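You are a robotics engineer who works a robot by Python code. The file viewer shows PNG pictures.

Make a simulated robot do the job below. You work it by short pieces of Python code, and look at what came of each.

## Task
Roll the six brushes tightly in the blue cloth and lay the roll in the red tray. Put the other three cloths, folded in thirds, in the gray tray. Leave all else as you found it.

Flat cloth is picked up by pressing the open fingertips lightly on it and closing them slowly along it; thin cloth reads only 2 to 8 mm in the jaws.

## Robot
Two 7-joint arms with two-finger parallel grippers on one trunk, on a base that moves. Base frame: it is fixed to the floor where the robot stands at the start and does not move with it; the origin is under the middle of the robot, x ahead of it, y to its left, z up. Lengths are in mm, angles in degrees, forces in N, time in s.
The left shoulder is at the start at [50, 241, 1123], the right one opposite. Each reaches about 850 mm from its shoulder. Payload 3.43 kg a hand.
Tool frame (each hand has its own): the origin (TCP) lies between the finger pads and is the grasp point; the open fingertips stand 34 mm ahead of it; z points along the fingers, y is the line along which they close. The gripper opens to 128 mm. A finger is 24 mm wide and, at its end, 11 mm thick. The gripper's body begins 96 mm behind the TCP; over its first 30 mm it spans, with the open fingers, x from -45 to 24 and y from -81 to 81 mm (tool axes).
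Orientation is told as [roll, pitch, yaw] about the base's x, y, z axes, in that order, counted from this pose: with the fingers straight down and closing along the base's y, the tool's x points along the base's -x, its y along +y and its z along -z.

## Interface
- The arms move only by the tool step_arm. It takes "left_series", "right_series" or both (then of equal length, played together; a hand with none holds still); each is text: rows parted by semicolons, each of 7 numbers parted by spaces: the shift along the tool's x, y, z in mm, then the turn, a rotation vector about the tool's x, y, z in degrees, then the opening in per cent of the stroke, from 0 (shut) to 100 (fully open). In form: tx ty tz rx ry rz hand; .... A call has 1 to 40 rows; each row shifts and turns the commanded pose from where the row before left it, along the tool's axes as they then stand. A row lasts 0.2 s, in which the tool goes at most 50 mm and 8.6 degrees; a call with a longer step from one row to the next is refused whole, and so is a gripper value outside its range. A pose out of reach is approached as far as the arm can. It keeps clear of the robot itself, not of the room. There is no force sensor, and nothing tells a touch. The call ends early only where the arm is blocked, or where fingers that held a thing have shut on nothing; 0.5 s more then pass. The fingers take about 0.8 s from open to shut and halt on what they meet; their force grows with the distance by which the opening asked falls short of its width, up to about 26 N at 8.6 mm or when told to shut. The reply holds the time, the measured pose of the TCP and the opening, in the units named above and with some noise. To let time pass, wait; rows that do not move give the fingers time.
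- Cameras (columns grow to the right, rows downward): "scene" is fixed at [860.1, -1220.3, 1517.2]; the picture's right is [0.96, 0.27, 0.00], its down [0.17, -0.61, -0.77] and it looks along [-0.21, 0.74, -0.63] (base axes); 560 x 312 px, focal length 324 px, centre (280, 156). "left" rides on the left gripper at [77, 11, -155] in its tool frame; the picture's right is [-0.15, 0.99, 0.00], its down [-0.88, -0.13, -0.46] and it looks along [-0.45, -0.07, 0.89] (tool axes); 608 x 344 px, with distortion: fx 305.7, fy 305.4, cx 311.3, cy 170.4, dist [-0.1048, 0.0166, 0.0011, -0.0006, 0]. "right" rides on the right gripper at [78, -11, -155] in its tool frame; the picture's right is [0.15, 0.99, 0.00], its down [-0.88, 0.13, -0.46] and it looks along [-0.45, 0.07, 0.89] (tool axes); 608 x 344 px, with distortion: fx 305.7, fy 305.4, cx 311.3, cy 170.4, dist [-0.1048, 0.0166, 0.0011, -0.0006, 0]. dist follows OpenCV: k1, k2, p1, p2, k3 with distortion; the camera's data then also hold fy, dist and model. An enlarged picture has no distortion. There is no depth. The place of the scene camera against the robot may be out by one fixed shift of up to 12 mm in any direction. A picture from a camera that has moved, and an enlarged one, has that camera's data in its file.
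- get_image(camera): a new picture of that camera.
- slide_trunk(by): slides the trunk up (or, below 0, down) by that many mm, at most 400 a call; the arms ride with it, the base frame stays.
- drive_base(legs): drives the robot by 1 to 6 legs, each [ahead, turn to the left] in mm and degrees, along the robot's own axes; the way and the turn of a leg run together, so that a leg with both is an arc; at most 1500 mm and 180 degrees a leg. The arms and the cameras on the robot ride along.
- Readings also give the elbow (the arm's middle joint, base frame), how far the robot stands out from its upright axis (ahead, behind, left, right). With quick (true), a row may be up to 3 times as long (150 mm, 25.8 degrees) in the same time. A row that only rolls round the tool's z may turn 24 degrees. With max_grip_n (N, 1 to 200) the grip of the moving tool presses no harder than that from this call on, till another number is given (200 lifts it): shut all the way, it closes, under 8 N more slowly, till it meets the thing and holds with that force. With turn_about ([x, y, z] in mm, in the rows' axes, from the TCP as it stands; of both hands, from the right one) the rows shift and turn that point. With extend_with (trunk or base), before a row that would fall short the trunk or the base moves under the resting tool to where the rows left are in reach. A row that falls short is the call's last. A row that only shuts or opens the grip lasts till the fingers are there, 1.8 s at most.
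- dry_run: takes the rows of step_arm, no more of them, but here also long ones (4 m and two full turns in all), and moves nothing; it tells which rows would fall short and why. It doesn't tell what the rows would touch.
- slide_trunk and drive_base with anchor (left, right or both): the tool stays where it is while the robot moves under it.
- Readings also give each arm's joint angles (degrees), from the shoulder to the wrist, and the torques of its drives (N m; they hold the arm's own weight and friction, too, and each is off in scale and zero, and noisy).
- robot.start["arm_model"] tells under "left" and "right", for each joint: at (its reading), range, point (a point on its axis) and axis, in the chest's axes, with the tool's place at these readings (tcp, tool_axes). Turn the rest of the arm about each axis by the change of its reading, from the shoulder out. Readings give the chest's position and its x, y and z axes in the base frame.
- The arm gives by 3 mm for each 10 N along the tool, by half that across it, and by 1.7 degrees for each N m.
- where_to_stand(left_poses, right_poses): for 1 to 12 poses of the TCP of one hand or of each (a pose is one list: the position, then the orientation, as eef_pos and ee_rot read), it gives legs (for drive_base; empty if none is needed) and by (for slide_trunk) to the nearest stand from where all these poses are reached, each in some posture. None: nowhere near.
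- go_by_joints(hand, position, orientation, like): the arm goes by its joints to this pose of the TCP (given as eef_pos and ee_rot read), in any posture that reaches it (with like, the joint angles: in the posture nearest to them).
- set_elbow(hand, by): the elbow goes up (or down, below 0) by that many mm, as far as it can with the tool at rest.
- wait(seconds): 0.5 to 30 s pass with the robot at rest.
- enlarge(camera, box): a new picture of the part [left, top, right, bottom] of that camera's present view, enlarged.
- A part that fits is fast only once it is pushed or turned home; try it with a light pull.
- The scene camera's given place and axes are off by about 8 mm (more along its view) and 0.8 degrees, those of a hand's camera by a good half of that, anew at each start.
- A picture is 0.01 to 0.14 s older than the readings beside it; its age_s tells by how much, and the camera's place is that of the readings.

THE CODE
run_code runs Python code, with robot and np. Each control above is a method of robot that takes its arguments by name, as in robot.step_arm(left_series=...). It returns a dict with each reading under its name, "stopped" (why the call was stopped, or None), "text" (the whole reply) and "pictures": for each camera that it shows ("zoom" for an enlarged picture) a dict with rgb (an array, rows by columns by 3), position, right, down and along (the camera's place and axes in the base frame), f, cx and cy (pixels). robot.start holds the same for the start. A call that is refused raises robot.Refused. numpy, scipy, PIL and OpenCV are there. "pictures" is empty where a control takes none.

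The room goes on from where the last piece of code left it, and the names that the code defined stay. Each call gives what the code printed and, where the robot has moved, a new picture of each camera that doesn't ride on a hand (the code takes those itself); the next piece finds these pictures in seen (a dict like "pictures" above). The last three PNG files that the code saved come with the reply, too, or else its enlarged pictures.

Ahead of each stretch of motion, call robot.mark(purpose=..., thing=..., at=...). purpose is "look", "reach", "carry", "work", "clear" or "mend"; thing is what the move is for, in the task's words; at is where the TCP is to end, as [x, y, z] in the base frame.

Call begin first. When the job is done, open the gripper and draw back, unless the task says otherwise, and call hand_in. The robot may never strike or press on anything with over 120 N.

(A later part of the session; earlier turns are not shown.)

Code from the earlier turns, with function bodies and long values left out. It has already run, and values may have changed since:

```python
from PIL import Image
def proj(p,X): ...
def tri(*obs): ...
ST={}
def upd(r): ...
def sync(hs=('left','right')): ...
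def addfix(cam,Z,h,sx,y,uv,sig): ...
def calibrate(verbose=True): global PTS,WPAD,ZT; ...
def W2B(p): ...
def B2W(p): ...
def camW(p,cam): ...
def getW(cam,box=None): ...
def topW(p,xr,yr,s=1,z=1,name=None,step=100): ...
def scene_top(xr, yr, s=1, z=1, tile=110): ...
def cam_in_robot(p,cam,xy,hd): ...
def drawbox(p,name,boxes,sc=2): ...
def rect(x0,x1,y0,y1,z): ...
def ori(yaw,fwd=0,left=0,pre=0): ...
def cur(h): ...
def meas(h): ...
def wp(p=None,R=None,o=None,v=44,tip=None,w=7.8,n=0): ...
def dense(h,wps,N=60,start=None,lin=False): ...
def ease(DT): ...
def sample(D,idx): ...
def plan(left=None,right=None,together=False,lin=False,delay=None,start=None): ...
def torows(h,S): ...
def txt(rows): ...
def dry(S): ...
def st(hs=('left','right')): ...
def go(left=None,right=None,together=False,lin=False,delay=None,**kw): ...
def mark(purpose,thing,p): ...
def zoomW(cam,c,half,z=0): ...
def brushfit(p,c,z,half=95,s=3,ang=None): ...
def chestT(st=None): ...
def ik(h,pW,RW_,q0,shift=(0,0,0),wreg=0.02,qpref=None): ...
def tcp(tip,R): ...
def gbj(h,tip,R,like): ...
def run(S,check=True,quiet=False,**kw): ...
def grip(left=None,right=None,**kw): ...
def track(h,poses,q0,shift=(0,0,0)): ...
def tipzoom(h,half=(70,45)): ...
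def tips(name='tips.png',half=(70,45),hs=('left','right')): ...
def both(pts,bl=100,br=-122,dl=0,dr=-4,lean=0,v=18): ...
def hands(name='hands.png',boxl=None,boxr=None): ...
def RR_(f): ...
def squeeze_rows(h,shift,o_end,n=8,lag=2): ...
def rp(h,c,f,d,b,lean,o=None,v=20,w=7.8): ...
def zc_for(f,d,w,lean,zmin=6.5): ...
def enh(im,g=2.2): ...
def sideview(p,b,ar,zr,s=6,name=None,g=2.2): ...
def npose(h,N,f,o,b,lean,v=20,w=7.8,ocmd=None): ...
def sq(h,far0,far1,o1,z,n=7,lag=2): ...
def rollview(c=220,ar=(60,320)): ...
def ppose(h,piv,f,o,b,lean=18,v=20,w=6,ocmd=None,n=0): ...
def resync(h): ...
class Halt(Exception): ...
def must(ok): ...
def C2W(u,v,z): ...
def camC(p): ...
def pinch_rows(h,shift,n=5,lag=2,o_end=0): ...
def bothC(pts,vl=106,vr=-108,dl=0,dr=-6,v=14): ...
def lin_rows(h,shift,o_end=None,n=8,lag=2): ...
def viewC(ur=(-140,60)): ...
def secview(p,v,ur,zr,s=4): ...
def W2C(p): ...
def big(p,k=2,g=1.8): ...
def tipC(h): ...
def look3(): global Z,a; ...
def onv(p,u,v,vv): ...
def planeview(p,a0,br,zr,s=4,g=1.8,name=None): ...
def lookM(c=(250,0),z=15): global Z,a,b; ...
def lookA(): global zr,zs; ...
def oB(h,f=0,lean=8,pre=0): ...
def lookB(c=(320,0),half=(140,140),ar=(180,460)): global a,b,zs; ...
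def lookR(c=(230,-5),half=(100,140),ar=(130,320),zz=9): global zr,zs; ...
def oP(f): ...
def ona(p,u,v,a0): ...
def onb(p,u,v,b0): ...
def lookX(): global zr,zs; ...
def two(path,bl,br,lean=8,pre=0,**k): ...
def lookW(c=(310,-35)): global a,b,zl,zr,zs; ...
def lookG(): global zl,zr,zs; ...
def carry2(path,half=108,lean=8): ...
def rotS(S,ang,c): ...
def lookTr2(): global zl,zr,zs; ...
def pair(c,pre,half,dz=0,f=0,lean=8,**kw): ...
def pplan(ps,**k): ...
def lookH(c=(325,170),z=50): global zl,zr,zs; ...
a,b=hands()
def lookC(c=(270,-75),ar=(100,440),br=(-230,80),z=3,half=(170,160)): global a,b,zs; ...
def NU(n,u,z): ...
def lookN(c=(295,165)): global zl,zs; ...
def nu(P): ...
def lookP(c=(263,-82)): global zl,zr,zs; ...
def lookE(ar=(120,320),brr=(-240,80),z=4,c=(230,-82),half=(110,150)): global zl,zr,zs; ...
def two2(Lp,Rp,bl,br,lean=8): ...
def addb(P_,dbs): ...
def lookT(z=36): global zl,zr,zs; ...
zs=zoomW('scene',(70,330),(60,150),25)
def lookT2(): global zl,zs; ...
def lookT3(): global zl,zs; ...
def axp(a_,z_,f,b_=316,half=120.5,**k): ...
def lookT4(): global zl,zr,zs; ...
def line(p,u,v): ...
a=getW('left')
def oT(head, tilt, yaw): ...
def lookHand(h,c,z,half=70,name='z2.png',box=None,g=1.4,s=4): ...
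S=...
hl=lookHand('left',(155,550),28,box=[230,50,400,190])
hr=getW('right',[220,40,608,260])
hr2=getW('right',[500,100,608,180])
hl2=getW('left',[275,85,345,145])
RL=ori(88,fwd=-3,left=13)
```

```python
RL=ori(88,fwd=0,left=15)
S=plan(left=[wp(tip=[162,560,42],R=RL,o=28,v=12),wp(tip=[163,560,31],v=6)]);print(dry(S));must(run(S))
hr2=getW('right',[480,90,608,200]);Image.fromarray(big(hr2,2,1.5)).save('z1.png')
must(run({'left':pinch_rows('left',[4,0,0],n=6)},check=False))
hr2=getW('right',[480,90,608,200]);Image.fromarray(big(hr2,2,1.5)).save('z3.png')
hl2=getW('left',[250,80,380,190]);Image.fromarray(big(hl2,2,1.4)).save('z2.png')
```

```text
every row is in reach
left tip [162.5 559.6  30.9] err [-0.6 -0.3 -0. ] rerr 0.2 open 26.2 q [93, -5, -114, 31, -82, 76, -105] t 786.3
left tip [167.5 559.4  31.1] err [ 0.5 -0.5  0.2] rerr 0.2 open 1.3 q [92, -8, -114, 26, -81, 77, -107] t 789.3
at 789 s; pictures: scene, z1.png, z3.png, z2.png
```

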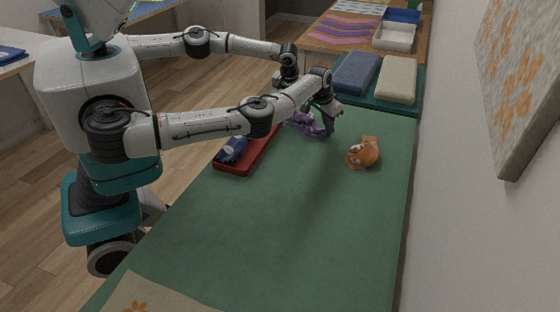

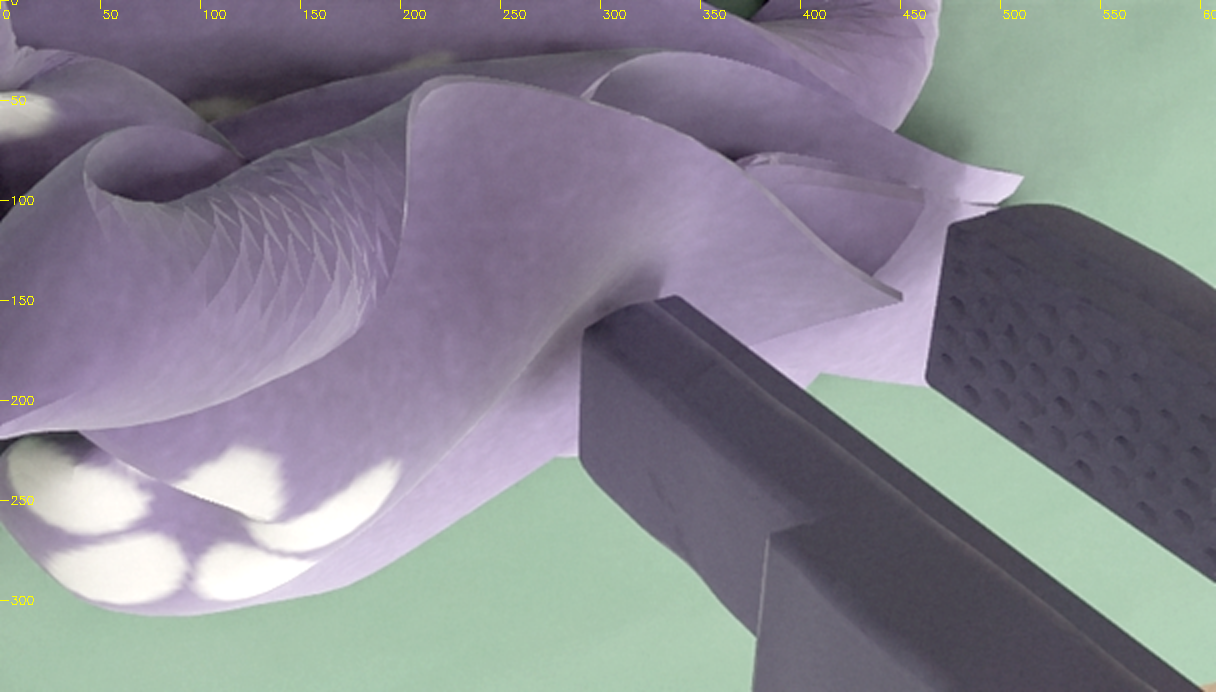

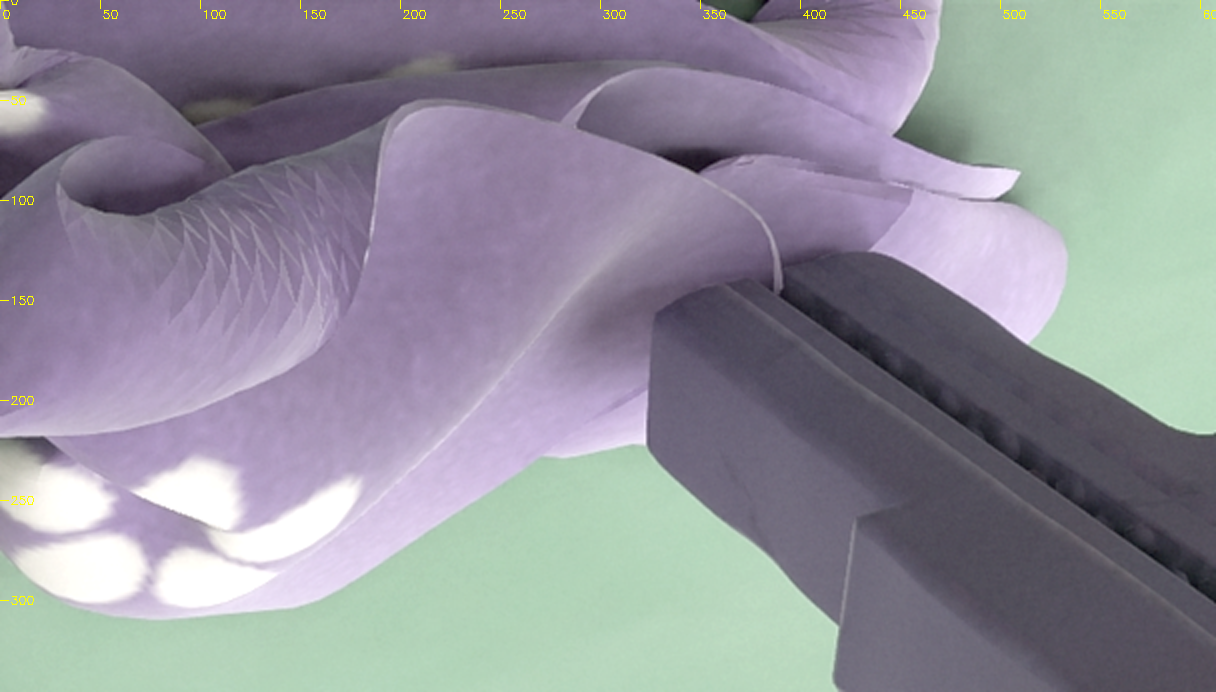

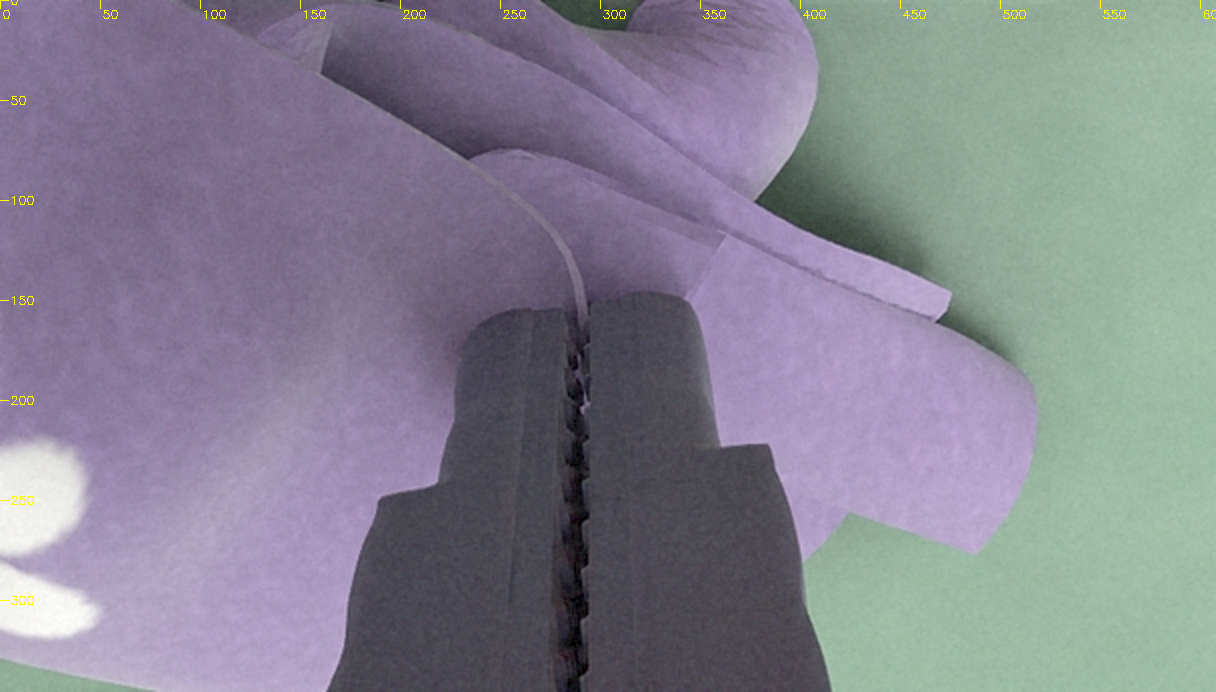

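```python
mark('carry','purple cloth',[70,470,400])
c=np.array([160,400,370.]);Lw,Rw=pair(c,50,112,f=6,v=34)
L=[wp(tip=[160,550,80],R=ori(92,fwd=0,left=14),v=14),wp(tip=[128,522,220],R=ori(115,fwd=3,left=4),v=30),Lw]
Rr=[wp(tip=[340,468,84],R=oT(57.5,20,45),v=14),wp(tip=[305,405,220],R=oT(62,14,2),v=30),Rw]
S=plan(left=L,right=Rr,together=True);print(len(S['left']),dry(S));must(run(S))
def lookHang(c,zc=220,name='z1.png'):
    global zs,a,b
    base=getW('scene');uv=proj(base,[[c[0]+i*170,c[1]+j*170,zc+k*190] for i in(-1,1) for j in(-1,1) for k in(-1,1)])
    zs=getW('scene',[max(0,uv[:,0].min()),max(0,uv[:,1].min()),min(560,uv[:,0].max()),min(312,uv[:,1].max())]);Image.fromarray(big(zs,2,1.6)).save(name)
    a=getW('left',[130,0,490,230]);b=getW('right',[120,0,480,230]);Image.fromarray(np.hstack([big(a,1,1.5),big(b,1,1.5)])).save('hands.png')
lookHang(c)
```

```text
16 every row is in reach
left tip [ 73.9 472.3 370.5] err [-0.3  0.3  0.5] rerr 0.2 open 1.3 q [128, 14, -100, 50, -58, 103, -50] t 793.0
right tip [245.3 327.7 370.1] err [-0.6 -0.2  0.1] rerr 0.4 open 1.9 q [123, 17, -88, 52, -69, 108, -50] t 793.0
at 794 s; pictures: scene, z1.png, hands.png
```

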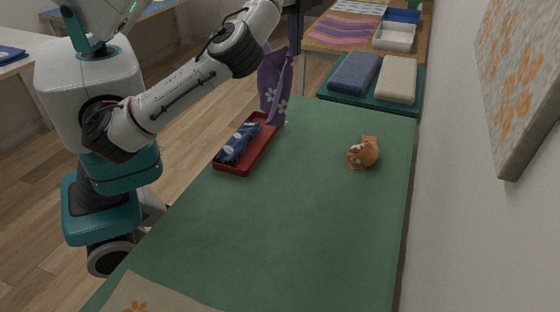

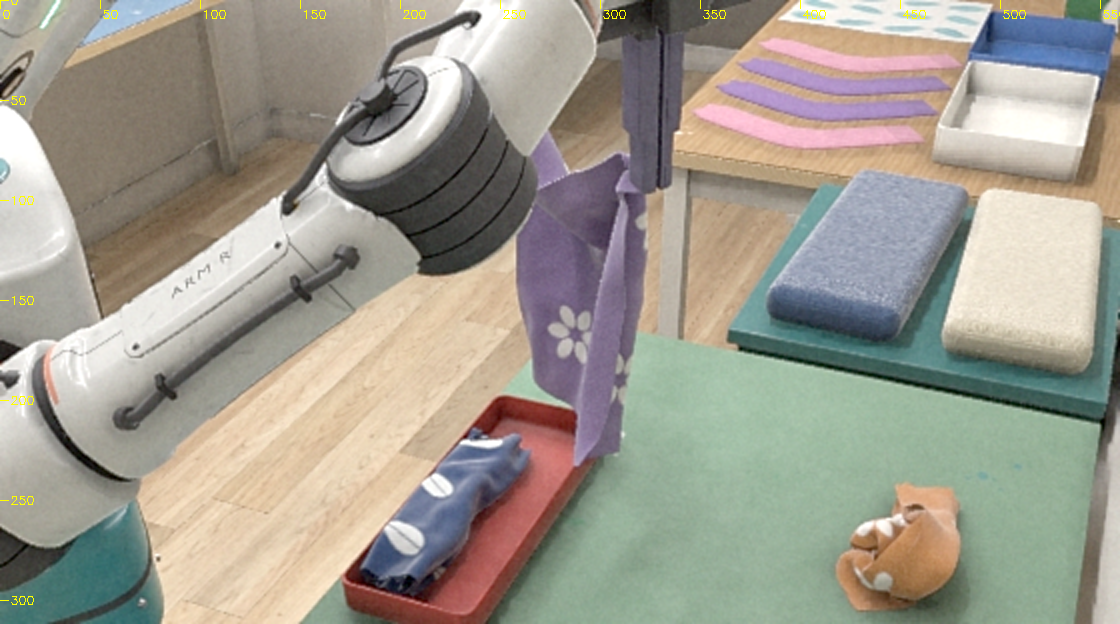

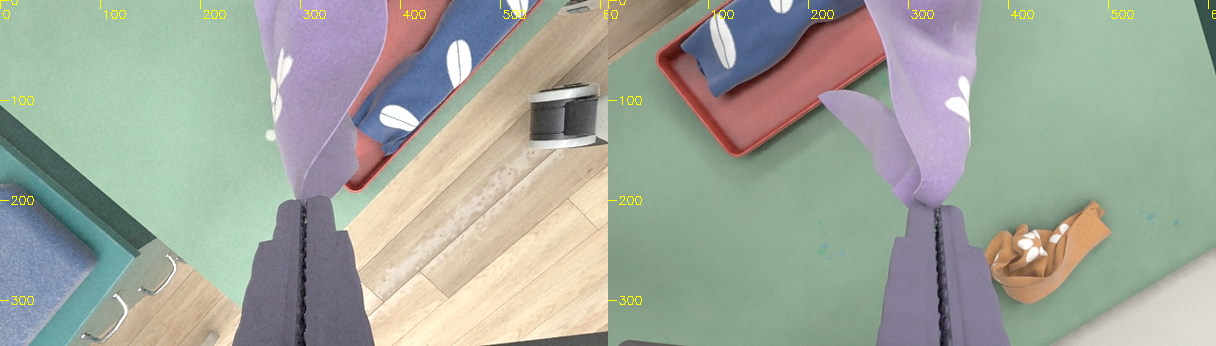

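```python
print('bottom corner',tri((b,211,95),(zs,288,231)))
mark('work','purple cloth',[58,486,404])
must(run(pplan([pair(c,50,133,f=6,v=7)])))
lookHang(c)
```

```text
bottom corner (array([172.9, 302.8, 113.1]), [20.7, 20.7])
left tip [ 57.9 485.5 369.6] err [-0.2  0.  -0.4] rerr 0.2 open 1.3 q [128, 17, -100, 52, -59, 103, -51] t 795.8
right tip [262.1 314.1 369.4] err [ 0.  -0.3 -0.6] rerr 0.4 open 1.9 q [122, 20, -88, 53, -69, 109, -52] t 795.8
at 797 s; pictures: scene, z1.png, hands.png
```

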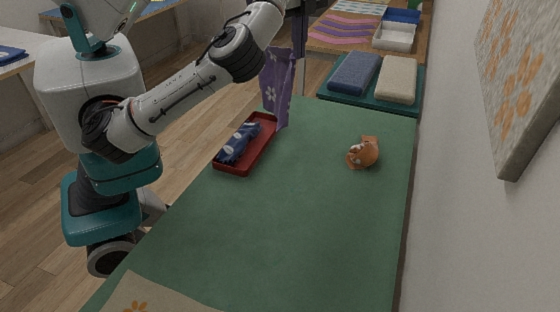

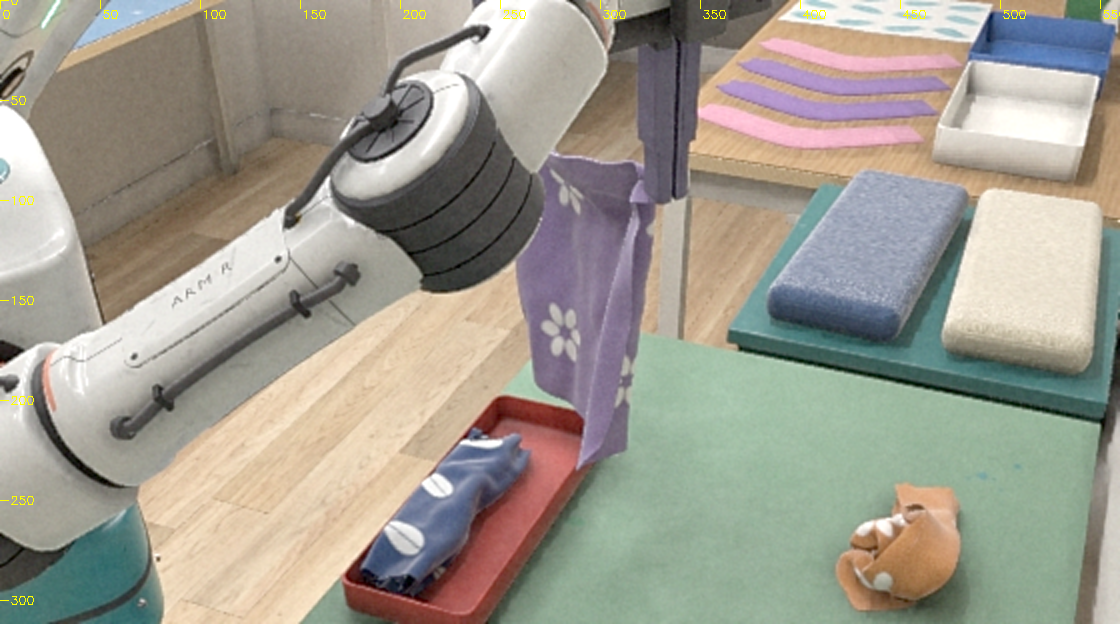

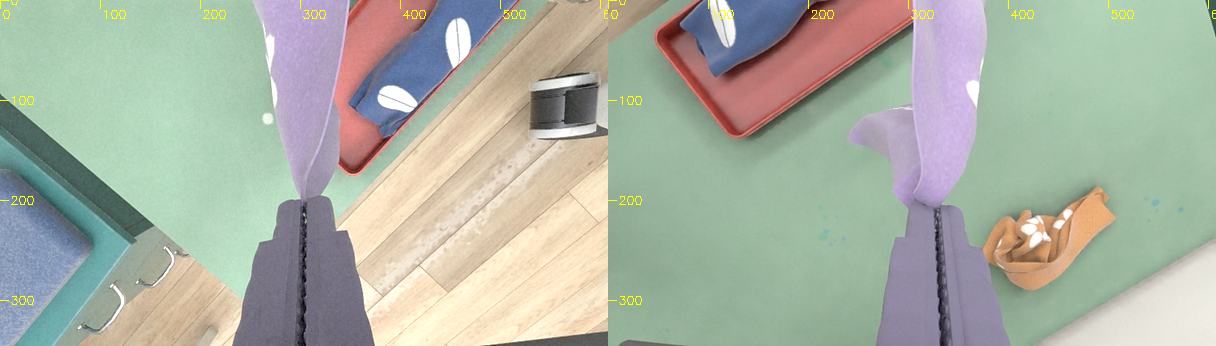

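```python
zs=getW('scene',[255,35,325,85]);Image.fromarray(big(zs,2,1.9)).save('z1.png')
a=getW('left',[250,0,390,160]);b=getW('right',[240,0,380,160]);Image.fromarray(np.hstack([big(a,2,1.5)[:,300:920],big(b,2,1.5)[:,300:920]])).save('hands.png')
```

```text
at 798 s; pictures: z1.png, hands.png
```

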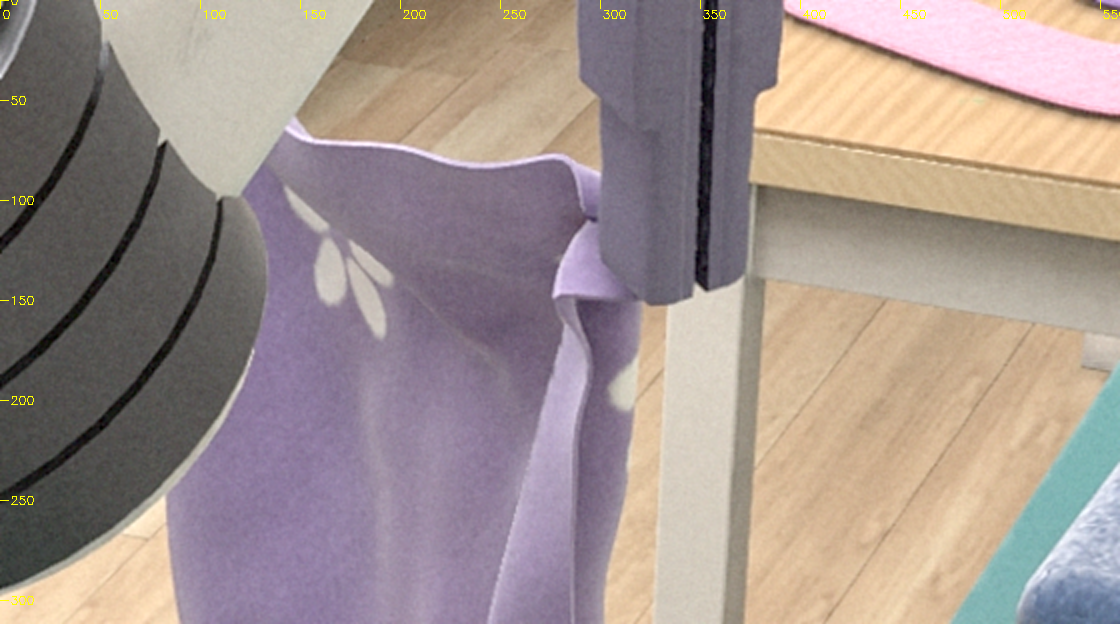

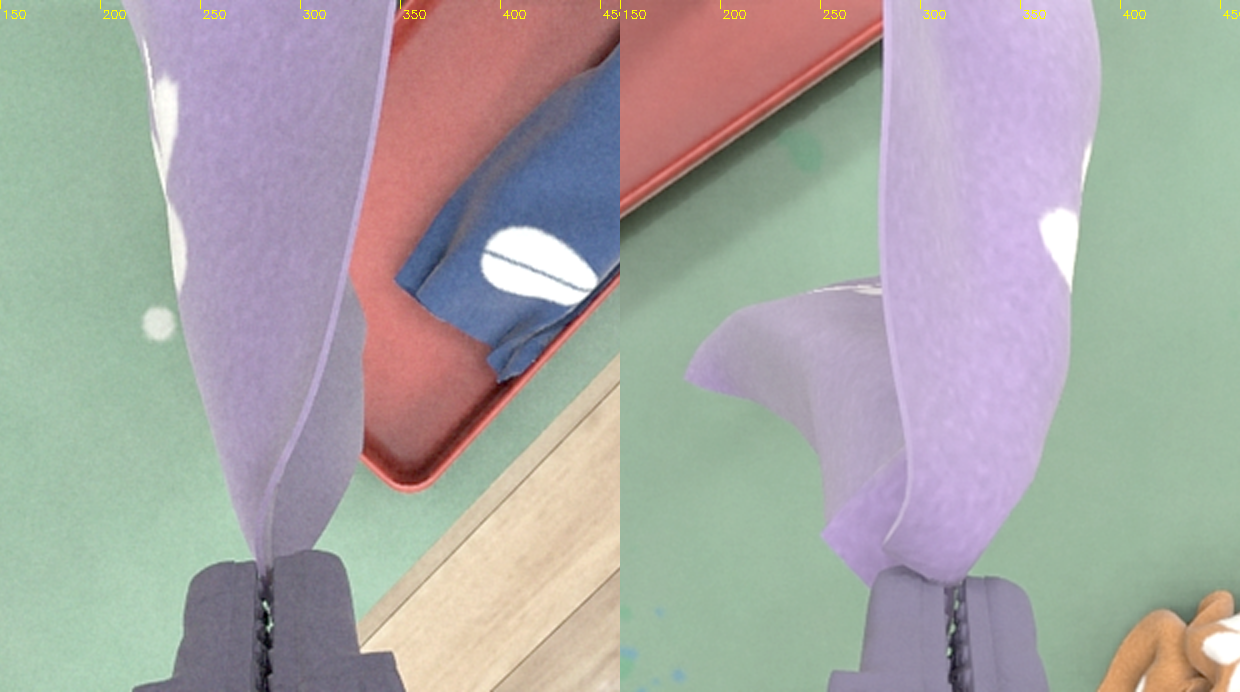

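```python
must(run(pplan([pair(c,50,145,f=6,v=4)])))
def lookGrip():
    global zs,a,b
    base=getW('scene');p,R,_=meas('right');uv=proj(base,p+R[:,2]*34)[0]
    zs=getW('scene',[uv[0]-60,max(0,uv[1]-25),uv[0]+60,uv[1]+75]);Image.fromarray(big(zs,2,1.9)).save('z1.png')
    a=getW('left',[250,0,390,160]);b=getW('right',[240,0,380,160]);Image.fromarray(np.hstack([big(a,2,1.5)[:,300:920],big(b,2,1.5)[:,300:920]])).save('hands.png')
lookGrip()
```

```text
left tip [ 50.  492.2 369.8] err [ 1.  -0.9 -0.2] rerr 0.2 open 1.3 q [128, 18, -100, 53, -59, 104, -52] t 799.5
right tip [269.6 307.2 369.8] err [-1.6  0.4 -0.2] rerr 0.3 open 1.9 q [122, 22, -88, 54, -69, 109, -52] t 799.5
at 800 s; pictures: scene, z1.png, hands.png
```

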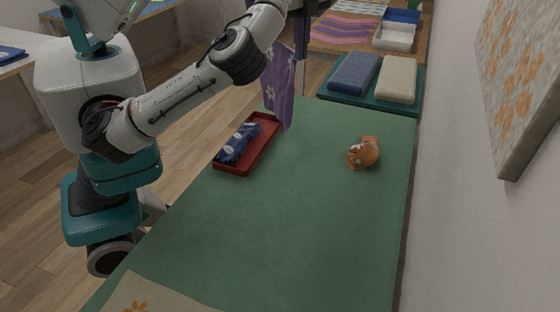

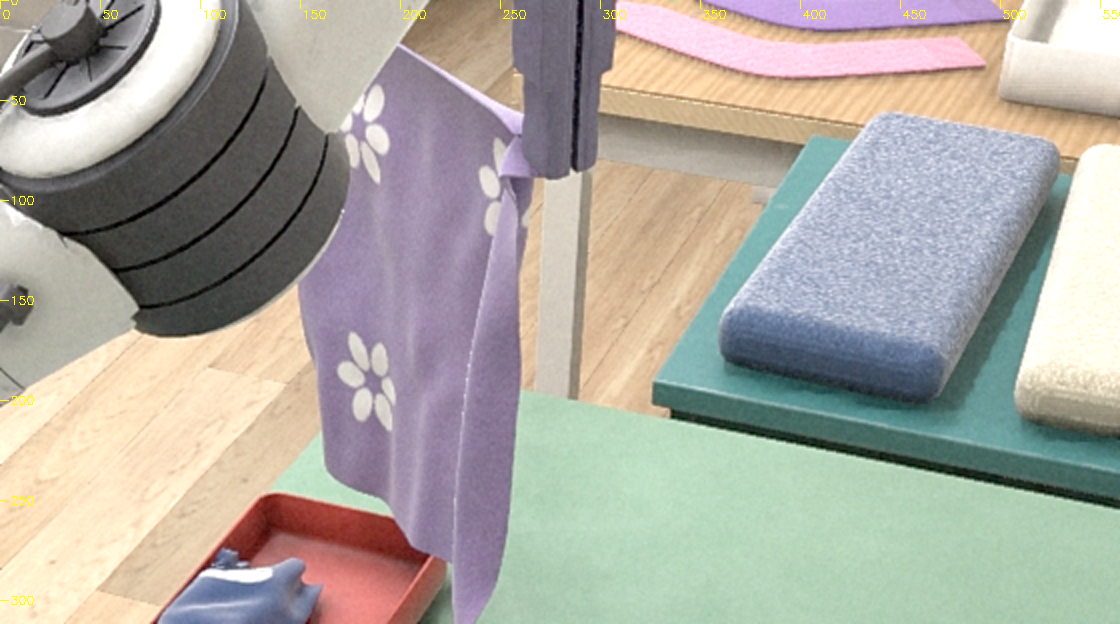

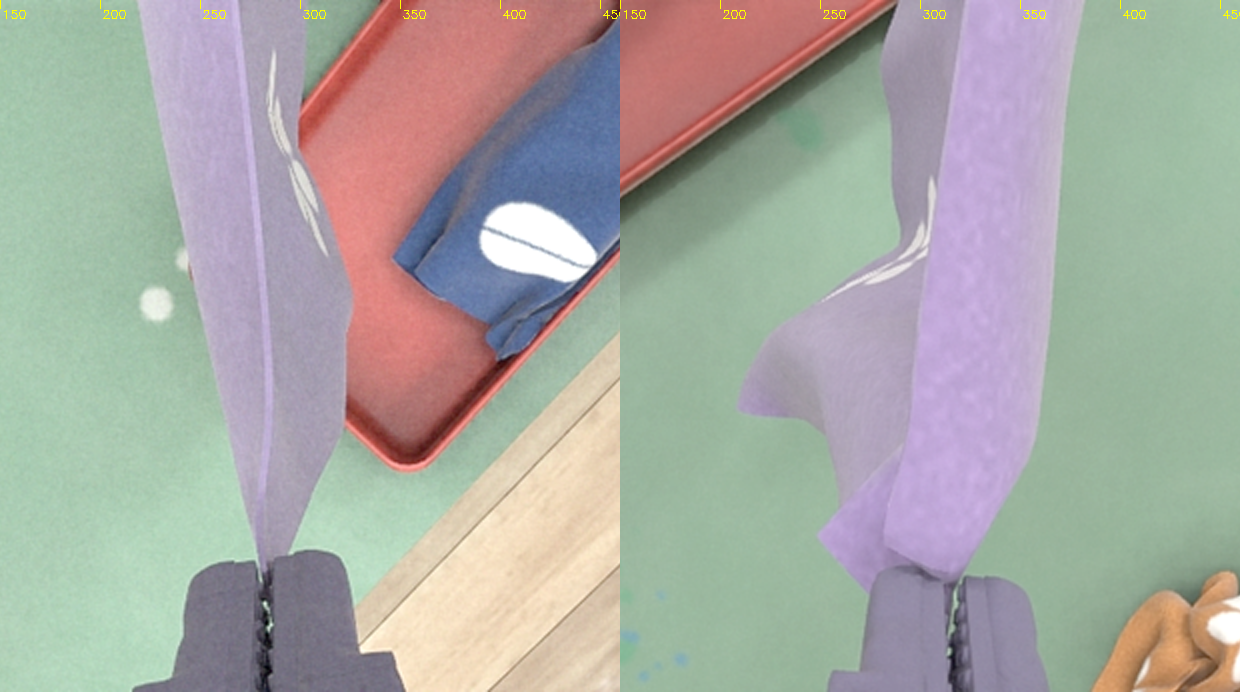

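```python
mark('carry','purple cloth',[410,-20,410])
must(run(pplan([pair(c+[0,0,6],50,141,f=6,v=6)]),quiet=True))
r=upd(robot.drive_base(legs=[[-187,0],[0,-49.6],[186,0]]));print(r['stopped'],ST['robot x, y, heading'],B2W([*ST['robot x, y, heading'][:2],797]));sync();st()
s=getW('scene');Image.fromarray(big(s,2,1.3)).save('z1.png');a,b=hands()
```

```text
None [251.6, -794.3, -6.4] [-138.62663899 -147.44551643    0.        ]
left tip [404.3 -20.  375.4] err [0. 0. 0.] rerr 0.0 open 1.3 q [128, 17, -100, 51, -59, 104, -52] t 806.2
right tip [ 407.2 -302.5  375.5] err [0. 0. 0.] rerr 0.0 open 1.9 q [123, 20, -88, 52, -70, 110, -53] t 806.2
at 807 s; pictures: scene, z1.png, hands.png
```

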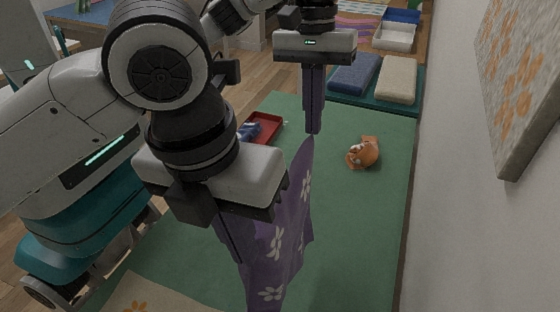

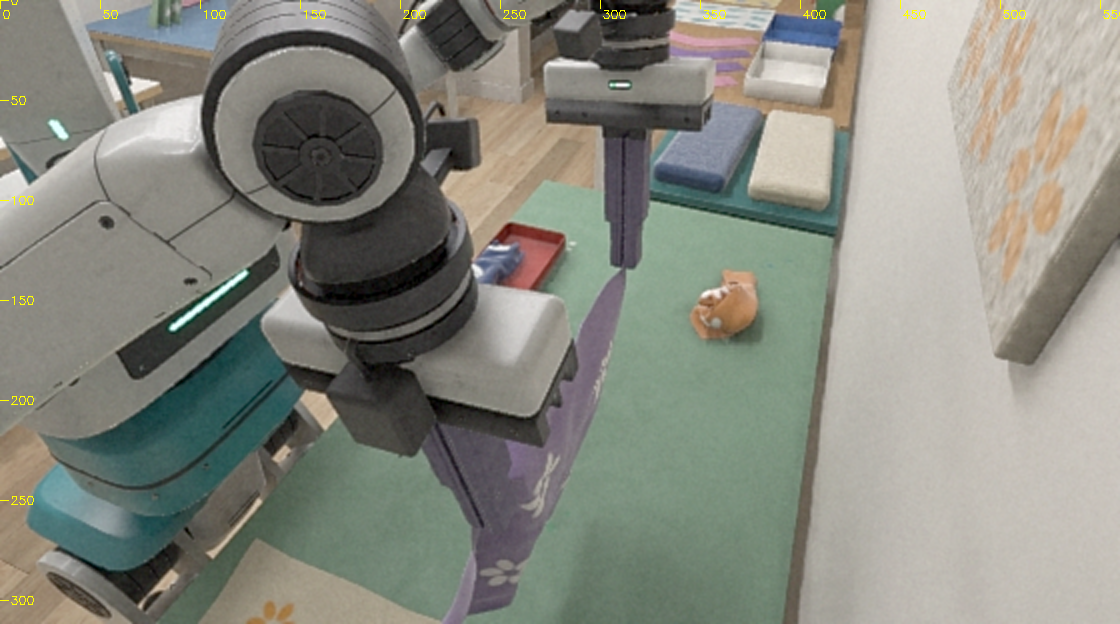

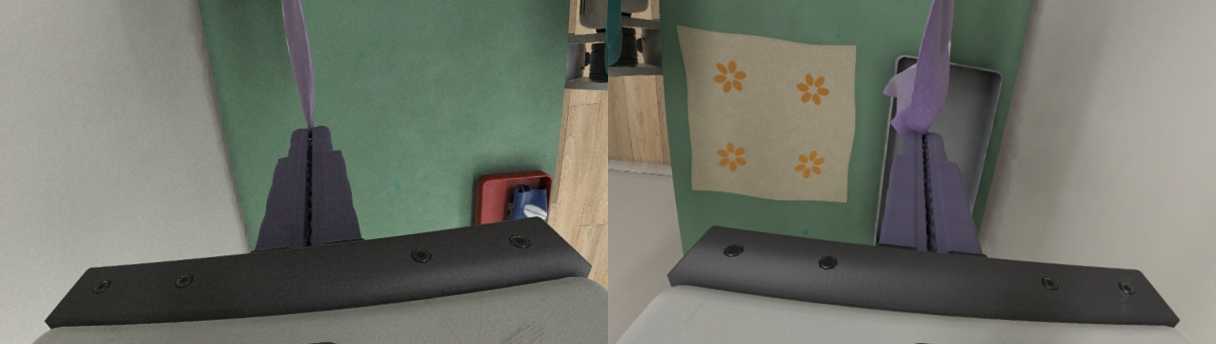

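```python
hb=getW('right',[40,10,420,250]);Image.fromarray(big(hb,2,1.5)).save('z2.png')
Image.fromarray(enh(topW(hb,(0,660),(-680,-180),1.6,1,step=20),1.5)).save('top.png')
hb0=hb
```

```text
at 810 s; pictures: z2.png, top.png
```

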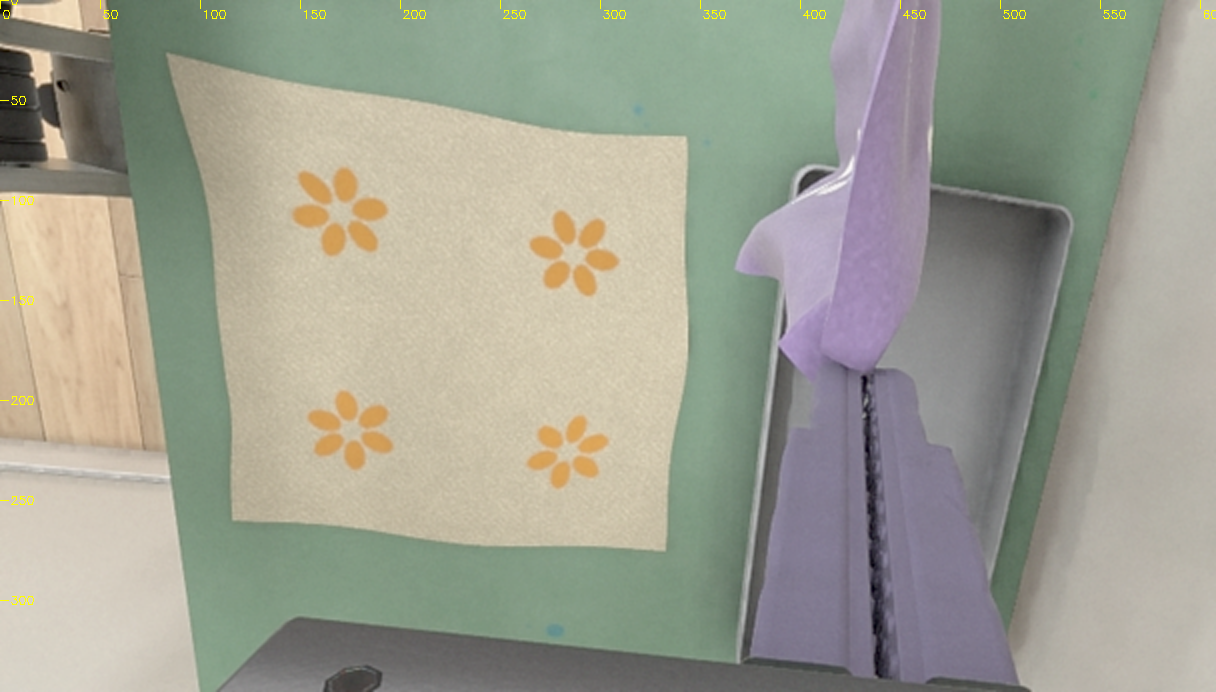

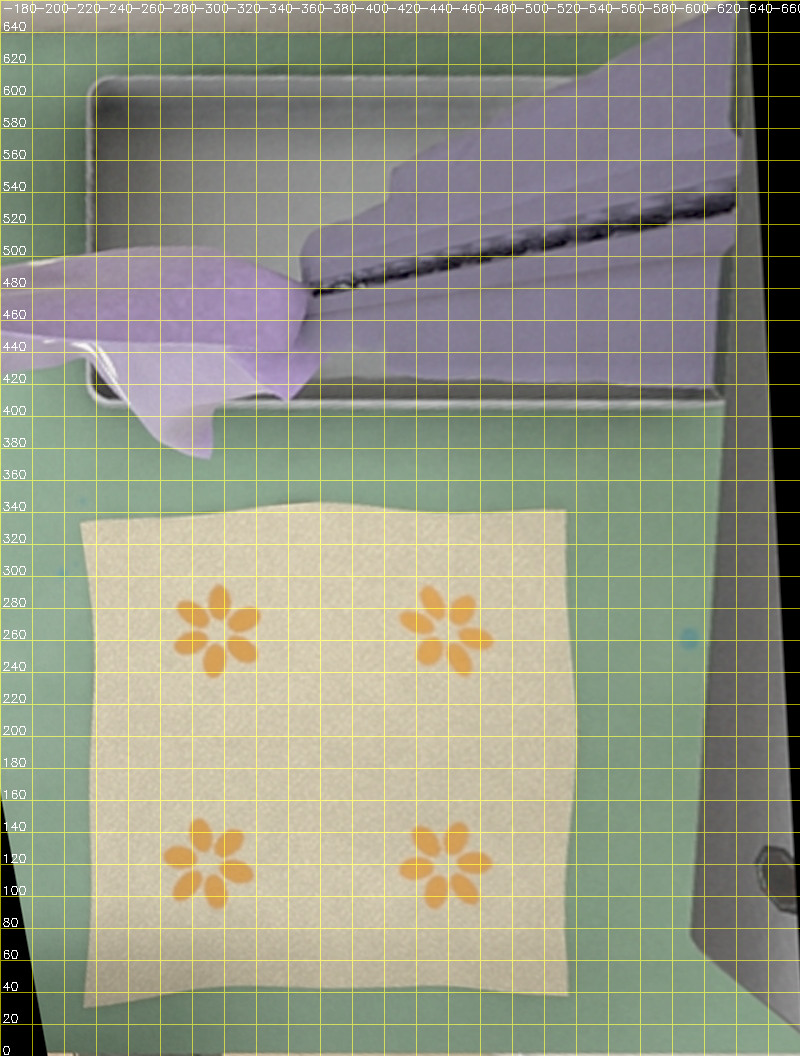

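```python
mark('work','purple cloth',[450,91,42])
bc=-48;hf=141
PA=[pair([280,-95,355],0,hf,f=2),pair([135,bc,322],0,hf,f=-4,v=34)]
PB=[pair([158,bc,286],0,hf,f=-6,v=20),pair([280,bc,172],0,hf,f=-10,v=30),pair([395,bc,62],0,hf,f=-8,v=30),pair([452,bc,14],0,hf,f=-3,v=20)]
print(dry(pplan(PA+PB)))
must(run(pplan(PA),quiet=True))
s=getW('scene');Image.fromarray(big(s,2,1.3)).save('z2.png')
must(run(pplan(PB)))
def lookF(c=(300,-48),ar=(110,480),br=(-230,130),z=2,half=(180,175),g=1.35):
    global zs,a,b
    a,b=hands()
    zs=zoomW('scene',c,half,z);Image.fromarray(big(zs,2,1.5)).save('z1.png')
    A=topW(a,ar,br,1.4,z,step=20);Bq=topW(b,ar,br,1.4,z,step=20);C_=topW(zs,ar,br,1.4,z,step=20);Image.fromarray(enh(np.hstack([A,Bq,C_]),g)).save('top.png')
lookF()
```

```text
every row is in reach
left tip [452.2  92.8  14. ] err [ 0.2 -0.3 -0. ] rerr 0.2 open 1.3 q [94, 30, -110, 55, -68, 77, -68] t 816.9
right tip [ 452.  -188.8   13.6] err [-0.1  0.2 -0.4] rerr 0.2 open 1.9 q [90, 5, -102, 44, -73, 79, -53] t 816.9
at 817 s; pictures: scene, hands.png, z1.png, top.png
```

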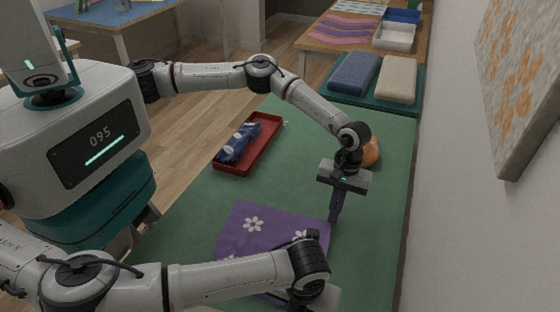

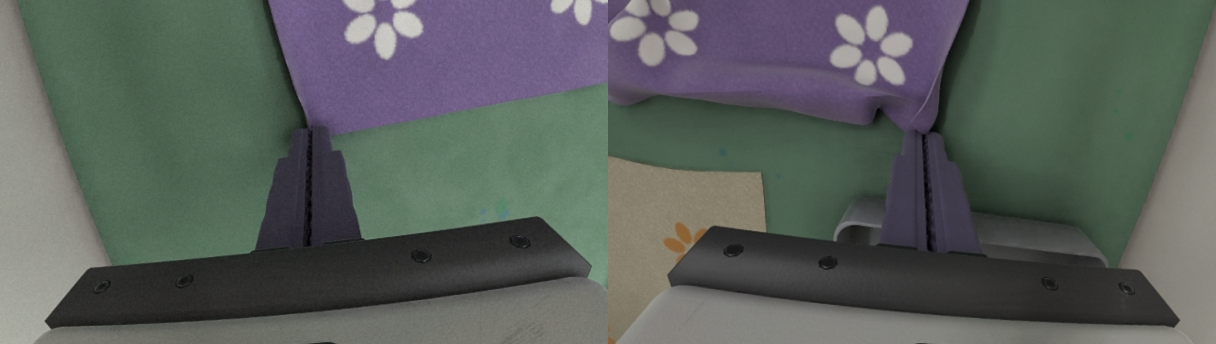

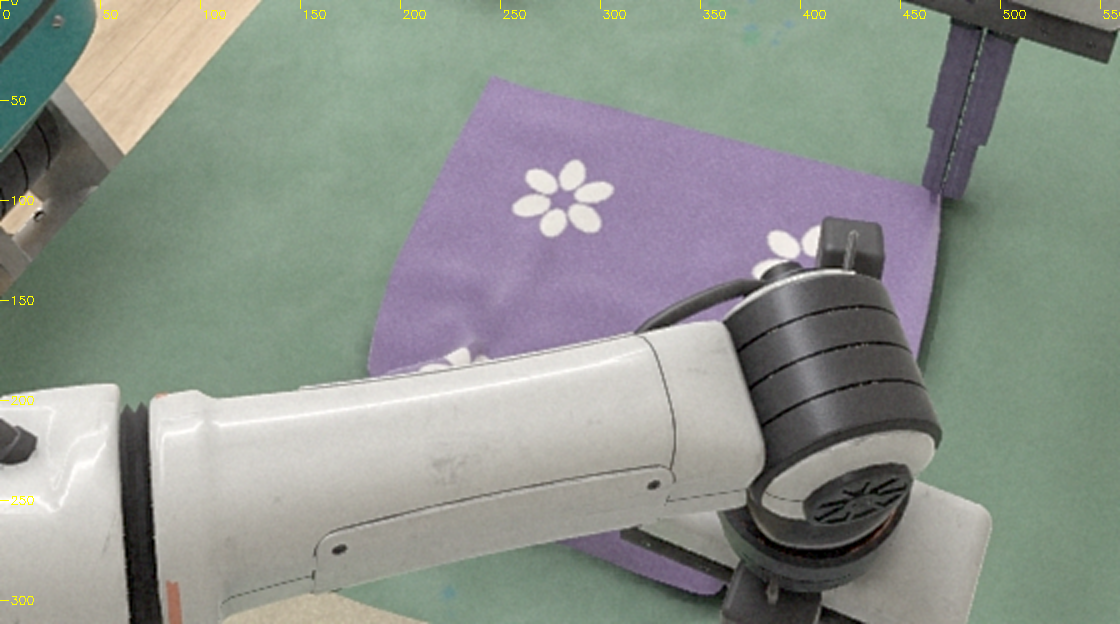

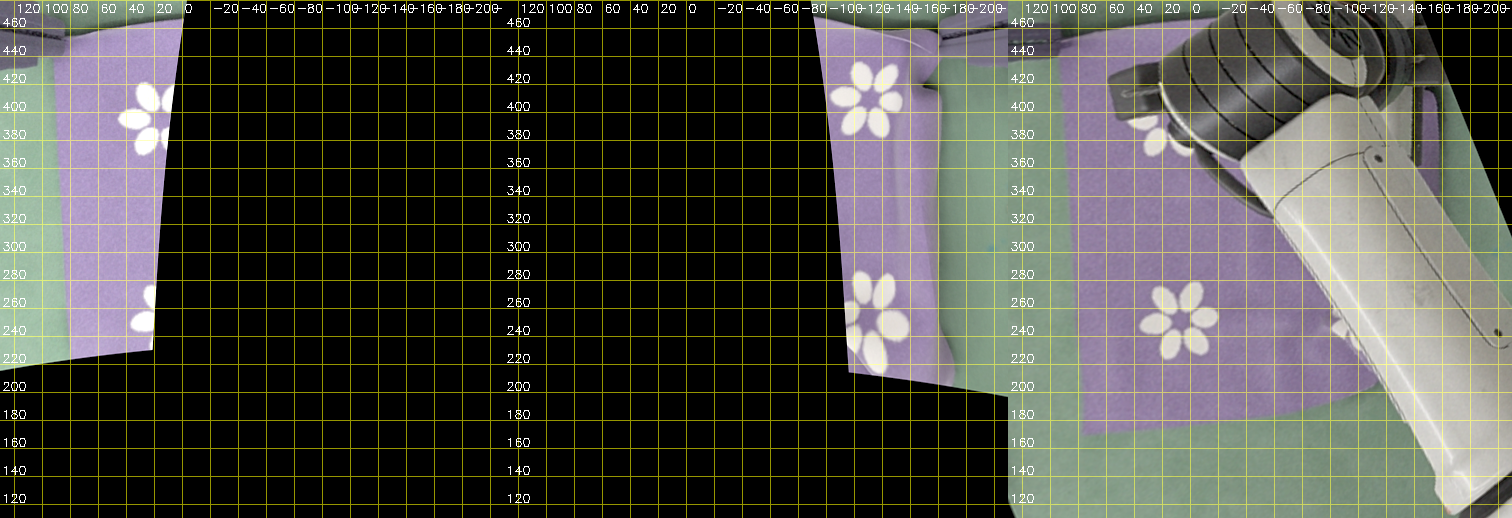

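```python
hr=getW('right',[0,0,340,170]);Image.fromarray(big(hr,2,1.7)).save('z2.png')
hr2=getW('right',[0,0,170,130]);Image.fromarray(big(hr2,2,1.7)).save('z3.png')
Image.fromarray(big(seen['scene'],2,1.4)).save('z1.png')
```

```text
at 817 s; pictures: z2.png, z3.png, z1.png
```

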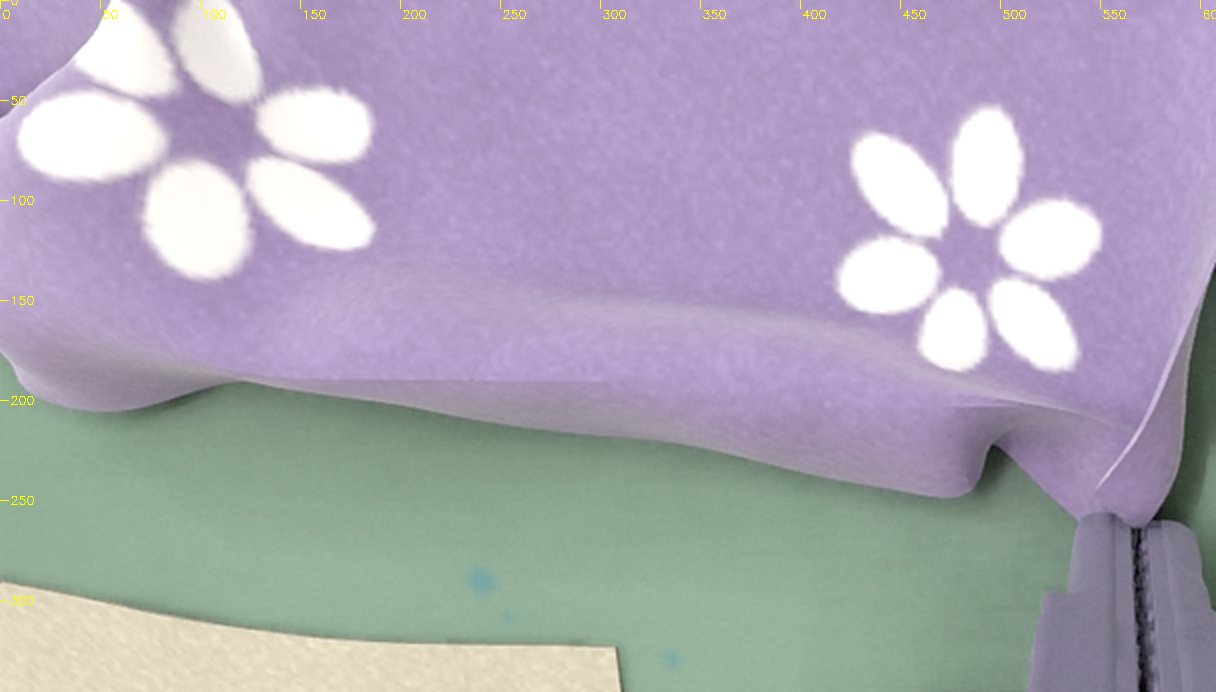

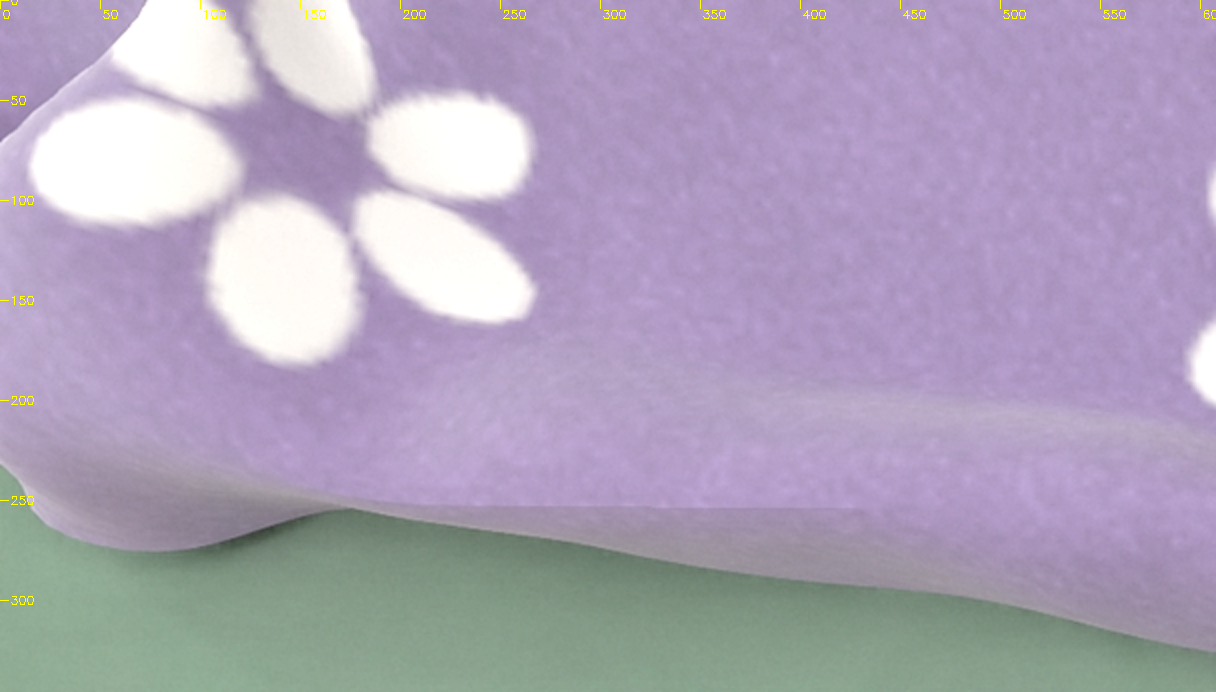

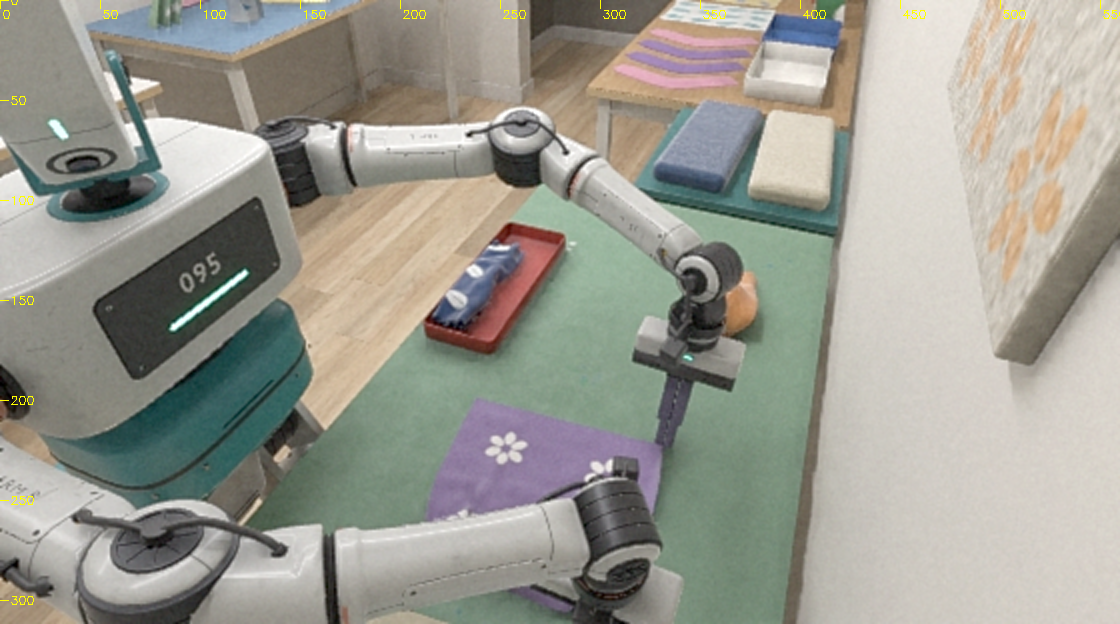

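```python
mark('mend','purple cloth',[440,-200,95])
must(grip(right=20,quiet=True))
must(go(right=[wp(tip=[454,-200,24],v=10),wp(tip=[442,-212,60],R=oB('right',f=0),v=20)]))
hr=getW('right',[200,0,400,150]);Image.fromarray(big(hr,2,1.7)).save('z2.png')
Image.fromarray(enh(topW(hr,(370,500),(-230,-100),5,8,step=10),1.6)).save('top.png')
zs=getW('scene',[220,250,340,312]);Image.fromarray(big(zs,2,1.6)).save('z1.png')
```

```text
right tip [ 442.4 -212.3   60.5] err [ 0.4 -0.4  0.5] rerr 0.3 open 19.8 q [97, 14, -104, 60, -72, 77, -46] t 819.3
at 819 s; pictures: scene, z2.png, top.png, z1.png
```

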